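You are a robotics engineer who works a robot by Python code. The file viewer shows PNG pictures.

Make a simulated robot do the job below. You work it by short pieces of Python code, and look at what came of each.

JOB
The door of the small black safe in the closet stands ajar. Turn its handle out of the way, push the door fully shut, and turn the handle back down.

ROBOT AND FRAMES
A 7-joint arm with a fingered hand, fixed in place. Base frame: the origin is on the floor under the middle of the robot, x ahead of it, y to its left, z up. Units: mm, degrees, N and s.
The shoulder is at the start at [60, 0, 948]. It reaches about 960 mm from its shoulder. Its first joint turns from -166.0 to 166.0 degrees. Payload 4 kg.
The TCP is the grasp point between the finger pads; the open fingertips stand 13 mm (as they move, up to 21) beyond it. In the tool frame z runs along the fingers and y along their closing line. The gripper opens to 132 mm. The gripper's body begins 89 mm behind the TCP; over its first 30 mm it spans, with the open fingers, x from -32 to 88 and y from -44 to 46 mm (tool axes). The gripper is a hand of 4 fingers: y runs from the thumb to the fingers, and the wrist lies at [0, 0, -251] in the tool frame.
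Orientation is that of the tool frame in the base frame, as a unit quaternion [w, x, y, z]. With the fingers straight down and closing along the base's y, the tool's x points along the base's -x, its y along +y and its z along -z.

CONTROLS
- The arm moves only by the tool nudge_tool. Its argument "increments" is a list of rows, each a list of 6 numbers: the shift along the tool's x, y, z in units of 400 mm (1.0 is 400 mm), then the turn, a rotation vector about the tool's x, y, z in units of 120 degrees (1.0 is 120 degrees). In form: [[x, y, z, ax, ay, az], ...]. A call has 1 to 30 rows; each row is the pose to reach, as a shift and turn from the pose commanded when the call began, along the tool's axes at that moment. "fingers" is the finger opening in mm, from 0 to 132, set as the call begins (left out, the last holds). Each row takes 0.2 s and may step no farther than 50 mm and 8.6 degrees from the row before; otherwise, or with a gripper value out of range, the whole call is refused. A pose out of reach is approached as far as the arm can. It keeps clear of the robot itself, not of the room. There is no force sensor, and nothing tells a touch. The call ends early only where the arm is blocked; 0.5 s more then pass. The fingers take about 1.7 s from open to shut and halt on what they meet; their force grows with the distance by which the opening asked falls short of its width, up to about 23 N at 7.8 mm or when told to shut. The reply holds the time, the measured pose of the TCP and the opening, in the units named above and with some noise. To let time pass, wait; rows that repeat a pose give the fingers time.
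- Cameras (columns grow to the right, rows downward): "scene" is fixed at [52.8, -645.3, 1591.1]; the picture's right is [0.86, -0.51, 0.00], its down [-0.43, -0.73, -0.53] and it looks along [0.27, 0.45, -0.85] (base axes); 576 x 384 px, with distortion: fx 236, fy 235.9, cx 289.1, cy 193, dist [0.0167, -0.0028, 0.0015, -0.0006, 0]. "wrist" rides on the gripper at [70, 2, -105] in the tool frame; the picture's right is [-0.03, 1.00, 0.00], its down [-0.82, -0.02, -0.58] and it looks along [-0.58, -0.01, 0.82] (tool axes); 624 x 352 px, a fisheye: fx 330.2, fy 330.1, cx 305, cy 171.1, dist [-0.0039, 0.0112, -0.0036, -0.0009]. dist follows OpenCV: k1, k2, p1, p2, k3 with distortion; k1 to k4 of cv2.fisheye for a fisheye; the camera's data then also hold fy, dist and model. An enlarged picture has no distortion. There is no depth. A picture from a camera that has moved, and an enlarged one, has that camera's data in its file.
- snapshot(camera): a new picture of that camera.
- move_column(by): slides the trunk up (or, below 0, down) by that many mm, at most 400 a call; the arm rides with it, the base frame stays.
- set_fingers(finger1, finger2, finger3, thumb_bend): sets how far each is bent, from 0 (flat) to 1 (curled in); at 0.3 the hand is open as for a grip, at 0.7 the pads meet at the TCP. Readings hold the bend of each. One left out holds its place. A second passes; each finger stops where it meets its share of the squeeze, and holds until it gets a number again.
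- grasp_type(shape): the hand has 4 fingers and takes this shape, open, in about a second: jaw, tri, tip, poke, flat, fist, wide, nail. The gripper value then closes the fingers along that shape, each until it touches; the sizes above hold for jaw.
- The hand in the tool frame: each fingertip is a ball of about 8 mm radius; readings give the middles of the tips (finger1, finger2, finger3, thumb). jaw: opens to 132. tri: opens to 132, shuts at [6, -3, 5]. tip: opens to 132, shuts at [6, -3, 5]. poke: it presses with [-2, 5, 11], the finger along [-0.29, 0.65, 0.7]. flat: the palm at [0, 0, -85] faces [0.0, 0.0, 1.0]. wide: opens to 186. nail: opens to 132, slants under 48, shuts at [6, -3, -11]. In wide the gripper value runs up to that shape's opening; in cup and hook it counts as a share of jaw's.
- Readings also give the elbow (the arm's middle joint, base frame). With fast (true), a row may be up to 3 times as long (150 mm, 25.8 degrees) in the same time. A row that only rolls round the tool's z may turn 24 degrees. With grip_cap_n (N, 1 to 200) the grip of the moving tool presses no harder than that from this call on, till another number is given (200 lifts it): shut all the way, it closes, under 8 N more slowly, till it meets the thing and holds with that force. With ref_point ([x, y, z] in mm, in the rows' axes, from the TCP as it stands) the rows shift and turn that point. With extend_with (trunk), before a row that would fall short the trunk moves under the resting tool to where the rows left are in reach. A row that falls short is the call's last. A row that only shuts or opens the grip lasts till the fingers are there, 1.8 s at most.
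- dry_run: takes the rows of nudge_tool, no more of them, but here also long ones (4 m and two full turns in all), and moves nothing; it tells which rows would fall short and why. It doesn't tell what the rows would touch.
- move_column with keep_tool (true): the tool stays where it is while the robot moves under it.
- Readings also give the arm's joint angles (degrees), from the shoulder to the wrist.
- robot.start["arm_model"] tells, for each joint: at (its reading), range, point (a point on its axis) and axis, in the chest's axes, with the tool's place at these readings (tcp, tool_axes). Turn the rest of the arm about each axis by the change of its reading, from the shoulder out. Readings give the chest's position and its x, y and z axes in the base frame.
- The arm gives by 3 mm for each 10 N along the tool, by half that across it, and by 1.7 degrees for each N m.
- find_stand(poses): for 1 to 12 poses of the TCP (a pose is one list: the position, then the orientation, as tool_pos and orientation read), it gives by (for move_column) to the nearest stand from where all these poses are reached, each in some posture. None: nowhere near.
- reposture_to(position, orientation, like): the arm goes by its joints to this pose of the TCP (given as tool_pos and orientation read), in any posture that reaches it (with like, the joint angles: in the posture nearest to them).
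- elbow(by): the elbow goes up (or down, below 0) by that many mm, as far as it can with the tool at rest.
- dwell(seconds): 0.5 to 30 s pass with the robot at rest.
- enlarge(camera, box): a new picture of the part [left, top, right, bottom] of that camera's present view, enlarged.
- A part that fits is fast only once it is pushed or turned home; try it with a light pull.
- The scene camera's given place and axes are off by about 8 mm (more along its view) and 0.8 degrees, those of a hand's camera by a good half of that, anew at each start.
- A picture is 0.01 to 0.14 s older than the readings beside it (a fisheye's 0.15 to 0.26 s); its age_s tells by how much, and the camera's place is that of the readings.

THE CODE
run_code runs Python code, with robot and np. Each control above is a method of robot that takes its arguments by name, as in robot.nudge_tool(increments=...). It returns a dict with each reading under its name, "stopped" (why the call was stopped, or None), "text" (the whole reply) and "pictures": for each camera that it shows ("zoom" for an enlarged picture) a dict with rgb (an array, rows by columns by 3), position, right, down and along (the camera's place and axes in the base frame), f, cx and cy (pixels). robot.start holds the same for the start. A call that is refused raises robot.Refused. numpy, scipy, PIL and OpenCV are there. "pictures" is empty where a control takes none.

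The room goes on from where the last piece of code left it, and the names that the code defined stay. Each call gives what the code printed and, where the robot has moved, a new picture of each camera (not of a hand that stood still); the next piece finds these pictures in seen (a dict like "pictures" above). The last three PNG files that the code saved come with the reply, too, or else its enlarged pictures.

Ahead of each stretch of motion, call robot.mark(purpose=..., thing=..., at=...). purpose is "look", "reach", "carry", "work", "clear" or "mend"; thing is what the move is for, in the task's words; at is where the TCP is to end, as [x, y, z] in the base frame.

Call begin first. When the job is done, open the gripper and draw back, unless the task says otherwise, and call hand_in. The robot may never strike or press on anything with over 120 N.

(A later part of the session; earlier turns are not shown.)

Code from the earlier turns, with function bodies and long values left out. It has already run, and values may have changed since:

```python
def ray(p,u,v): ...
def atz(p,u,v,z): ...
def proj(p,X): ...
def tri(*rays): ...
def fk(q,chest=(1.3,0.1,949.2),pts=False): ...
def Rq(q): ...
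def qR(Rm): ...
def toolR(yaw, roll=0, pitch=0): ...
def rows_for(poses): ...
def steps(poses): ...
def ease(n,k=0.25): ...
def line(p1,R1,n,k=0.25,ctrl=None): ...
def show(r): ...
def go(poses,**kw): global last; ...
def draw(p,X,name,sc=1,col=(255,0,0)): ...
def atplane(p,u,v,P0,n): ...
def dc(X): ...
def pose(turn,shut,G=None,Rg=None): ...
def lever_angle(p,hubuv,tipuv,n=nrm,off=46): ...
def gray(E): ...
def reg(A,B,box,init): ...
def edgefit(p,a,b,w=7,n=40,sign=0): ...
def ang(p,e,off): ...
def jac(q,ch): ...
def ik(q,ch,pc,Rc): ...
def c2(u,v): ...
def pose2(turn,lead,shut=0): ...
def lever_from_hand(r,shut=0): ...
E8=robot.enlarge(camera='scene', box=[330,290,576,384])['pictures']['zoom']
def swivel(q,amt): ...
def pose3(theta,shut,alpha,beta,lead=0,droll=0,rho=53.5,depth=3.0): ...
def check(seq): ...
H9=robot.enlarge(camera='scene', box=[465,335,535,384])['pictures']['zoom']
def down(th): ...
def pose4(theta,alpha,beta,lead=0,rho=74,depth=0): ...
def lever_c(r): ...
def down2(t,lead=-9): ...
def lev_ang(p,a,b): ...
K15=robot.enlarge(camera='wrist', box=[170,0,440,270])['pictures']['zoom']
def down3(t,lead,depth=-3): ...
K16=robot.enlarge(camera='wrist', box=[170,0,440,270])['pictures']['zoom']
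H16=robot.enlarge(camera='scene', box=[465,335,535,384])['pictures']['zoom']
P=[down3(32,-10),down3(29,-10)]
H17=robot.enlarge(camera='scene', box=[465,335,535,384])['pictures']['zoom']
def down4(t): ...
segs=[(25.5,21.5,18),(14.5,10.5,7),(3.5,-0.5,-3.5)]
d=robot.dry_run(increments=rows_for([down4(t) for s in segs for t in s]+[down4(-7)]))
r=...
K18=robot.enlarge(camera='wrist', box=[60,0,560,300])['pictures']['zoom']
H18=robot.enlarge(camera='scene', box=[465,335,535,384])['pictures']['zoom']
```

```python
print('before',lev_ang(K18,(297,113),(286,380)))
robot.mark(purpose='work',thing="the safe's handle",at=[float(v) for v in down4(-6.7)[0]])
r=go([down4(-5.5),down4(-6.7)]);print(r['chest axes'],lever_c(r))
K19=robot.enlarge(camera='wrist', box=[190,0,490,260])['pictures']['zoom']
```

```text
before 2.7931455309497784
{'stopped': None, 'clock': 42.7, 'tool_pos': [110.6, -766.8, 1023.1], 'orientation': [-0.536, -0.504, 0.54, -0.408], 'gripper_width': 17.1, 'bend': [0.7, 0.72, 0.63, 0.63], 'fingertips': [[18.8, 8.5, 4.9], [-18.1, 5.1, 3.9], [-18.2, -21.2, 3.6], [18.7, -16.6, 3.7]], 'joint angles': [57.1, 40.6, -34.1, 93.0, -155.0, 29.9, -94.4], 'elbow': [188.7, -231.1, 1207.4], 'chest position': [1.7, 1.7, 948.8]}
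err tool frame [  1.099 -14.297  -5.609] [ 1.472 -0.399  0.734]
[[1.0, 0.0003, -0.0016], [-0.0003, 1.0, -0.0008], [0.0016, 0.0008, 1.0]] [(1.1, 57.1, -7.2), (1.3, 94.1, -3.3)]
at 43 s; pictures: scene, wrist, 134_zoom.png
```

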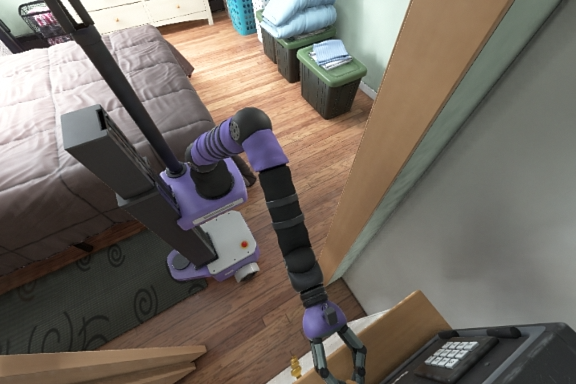

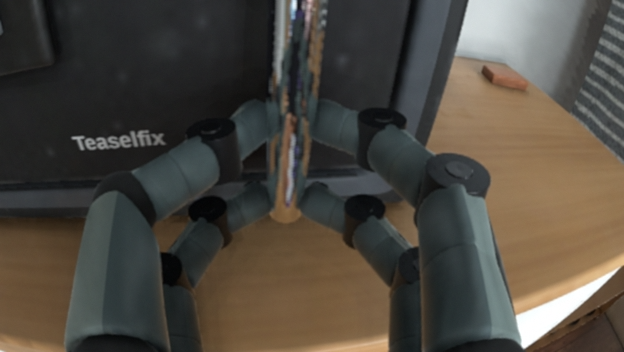

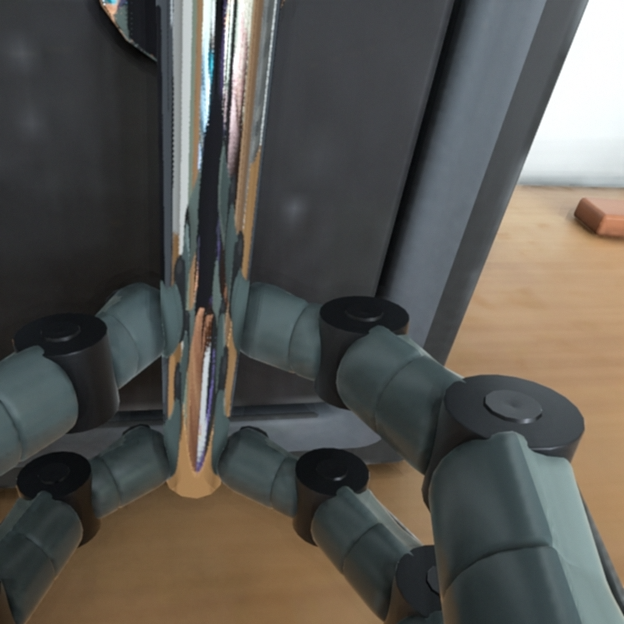

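```python
e=edgefit(K19,(585,10),(452,355),w=6);print('lever',lev_ang(K19,(219,3),(194,480)),'safe edge',lev_ang(K19,e[0],e[1]),e[2])
e=edgefit(K18,(530,8),(432,312),w=6);print('prev lever',lev_ang(K18,(297,113),(286,380)),'safe edge',lev_ang(K18,e[0],e[1]),e[2])
rel=[pose4(-3,-6,-10.5,-2,rho=76,depth=-1),pose4(-1,-6,-10.5,1.5,rho=75.5,depth=0.5),pose4(-1,-6,-10.5,1.5,rho=75.5,depth=1)]
p,Rm=rel[-1]
out=[(p+Rm.apply([0,0,-150*s])+np.array([0,0,55*s*s]),Rm) for s in ease(9,0.3)]
print(steps(rel+out),out[-1][0]);print(robot.dry_run(increments=rows_for(rel+out))['text'])
```

```text
lever -0.1336227313398972 safe edge -0.42262508187295983 40
prev lever 2.7931455309497784 safe edge -0.7048559081601382 39
(np.float64(27.31968624378334), np.float64(3.7056476225111887)) [ 141.422 -618.724 1092.688]
every row is in reach
fingertips at the last pose, as now bent (base frame): [[132.0, -624.0, 1110.0], [136.0, -619.0, 1074.0], [162.0, -625.0, 1073.0], [158.0, -628.0, 1110.0]]
at 43 s; pictures: scene, wrist
```

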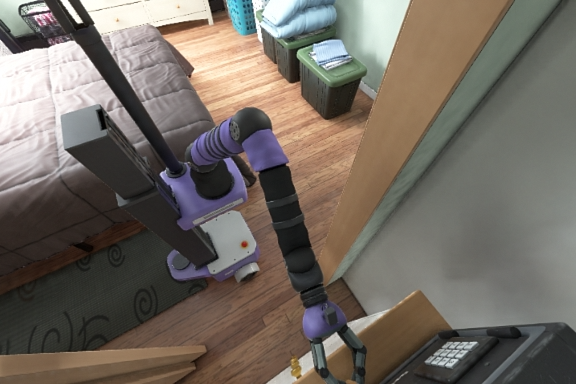

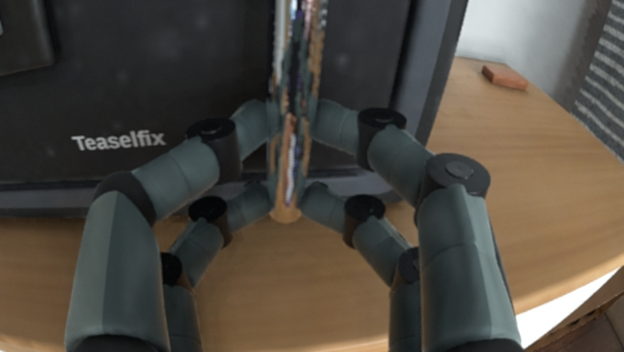

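```python
robot.mark(purpose='clear',thing="the safe's handle",at=[float(v) for v in out[-1][0]])
r=go(rel+out,fingers=100)
H20=robot.enlarge(camera='scene', box=[465,335,535,384])['pictures']['zoom']
print('LED',reg(H9,H20,(160,212,215,252),[0,0]))
K20=robot.enlarge(camera='wrist', box=[110,0,490,260])['pictures']['zoom']
E20=robot.enlarge(camera='scene', box=[330,290,576,384])['pictures']['zoom']
print('safe body vs start',reg(E8,E20,(470,222,570,300),[0,0]),'dresser',reg(E8,E20,(180,145,260,200),[0,0]))
```

```text
{'stopped': None, 'clock': 45.6, 'tool_pos': [141.8, -619.7, 1093.0], 'orientation': [-0.519, -0.482, 0.565, -0.424], 'gripper_width': 100.1, 'bend': [0.4, 0.4, 0.4, 0.39], 'fingertips': [[18.4, 58.3, 5.1], [-18.2, 56.9, 4.9], [-18.5, -58.5, 5.0], [17.5, -58.1, 5.6]], 'joint angles': [36.5, 15.8, -40.2, 117.5, -139.0, 36.2, -112.6], 'elbow': [148.4, -95.1, 1300.6], 'chest position': [-0.5, -0.1, 950.2]}
err tool frame [ 0.41  -0.541  0.855] [ 0.117 -0.055 -0.244]
LED (array([0.001, 0.046]), np.float64(0.010683721862733364))
safe body vs start (array([0.004, 0.025]), np.float64(0.0044113346375525)) dresser (array([-0.128, -0.079]), np.float64(0.008969726040959358))
at 46 s; pictures: scene, wrist, 139_zoom.png, 140_zoom.png, 141_zoom.png
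```

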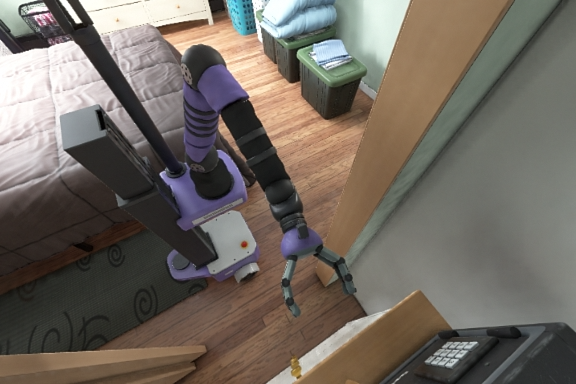

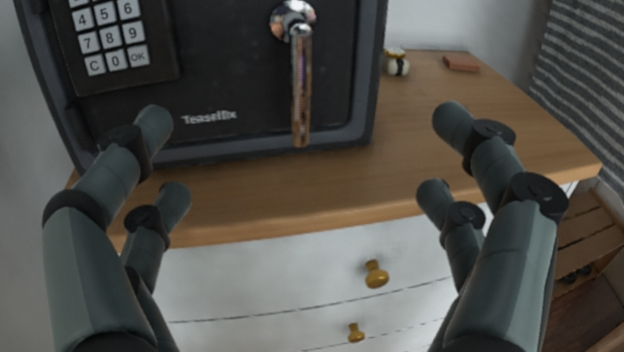

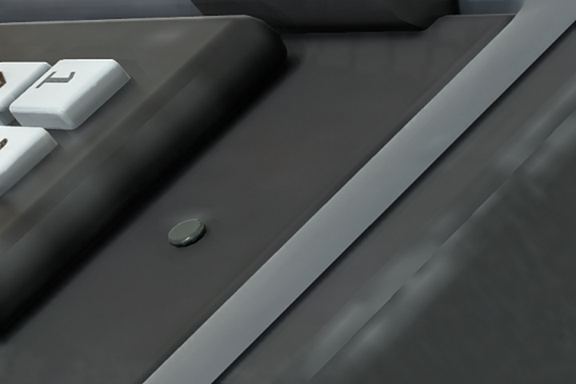

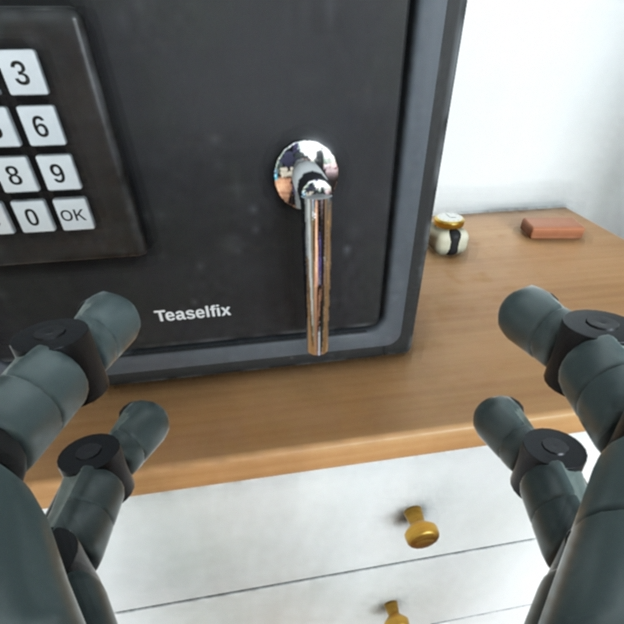

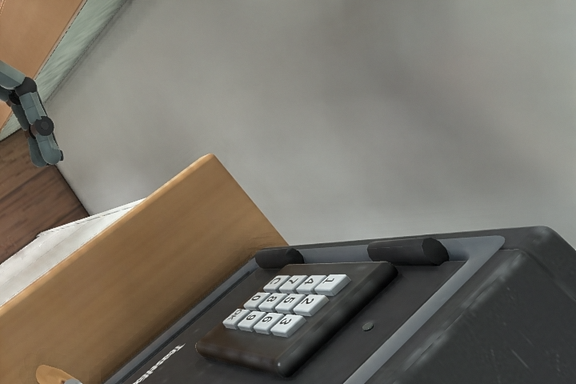

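```python
e=edgefit(K20,(465,8),(413,335),w=6);print('lever',lev_ang(K20,(317.5,198),(317.7,349)),'safe edge',lev_ang(K20,e[0],e[1]))
```

```text
lever 0.6367047127443672 safe edge 0.20634408567578344
at 46 s; pictures: none, as the robot has not moved
```

Request:
hand_in()

```text
Handed in.
```

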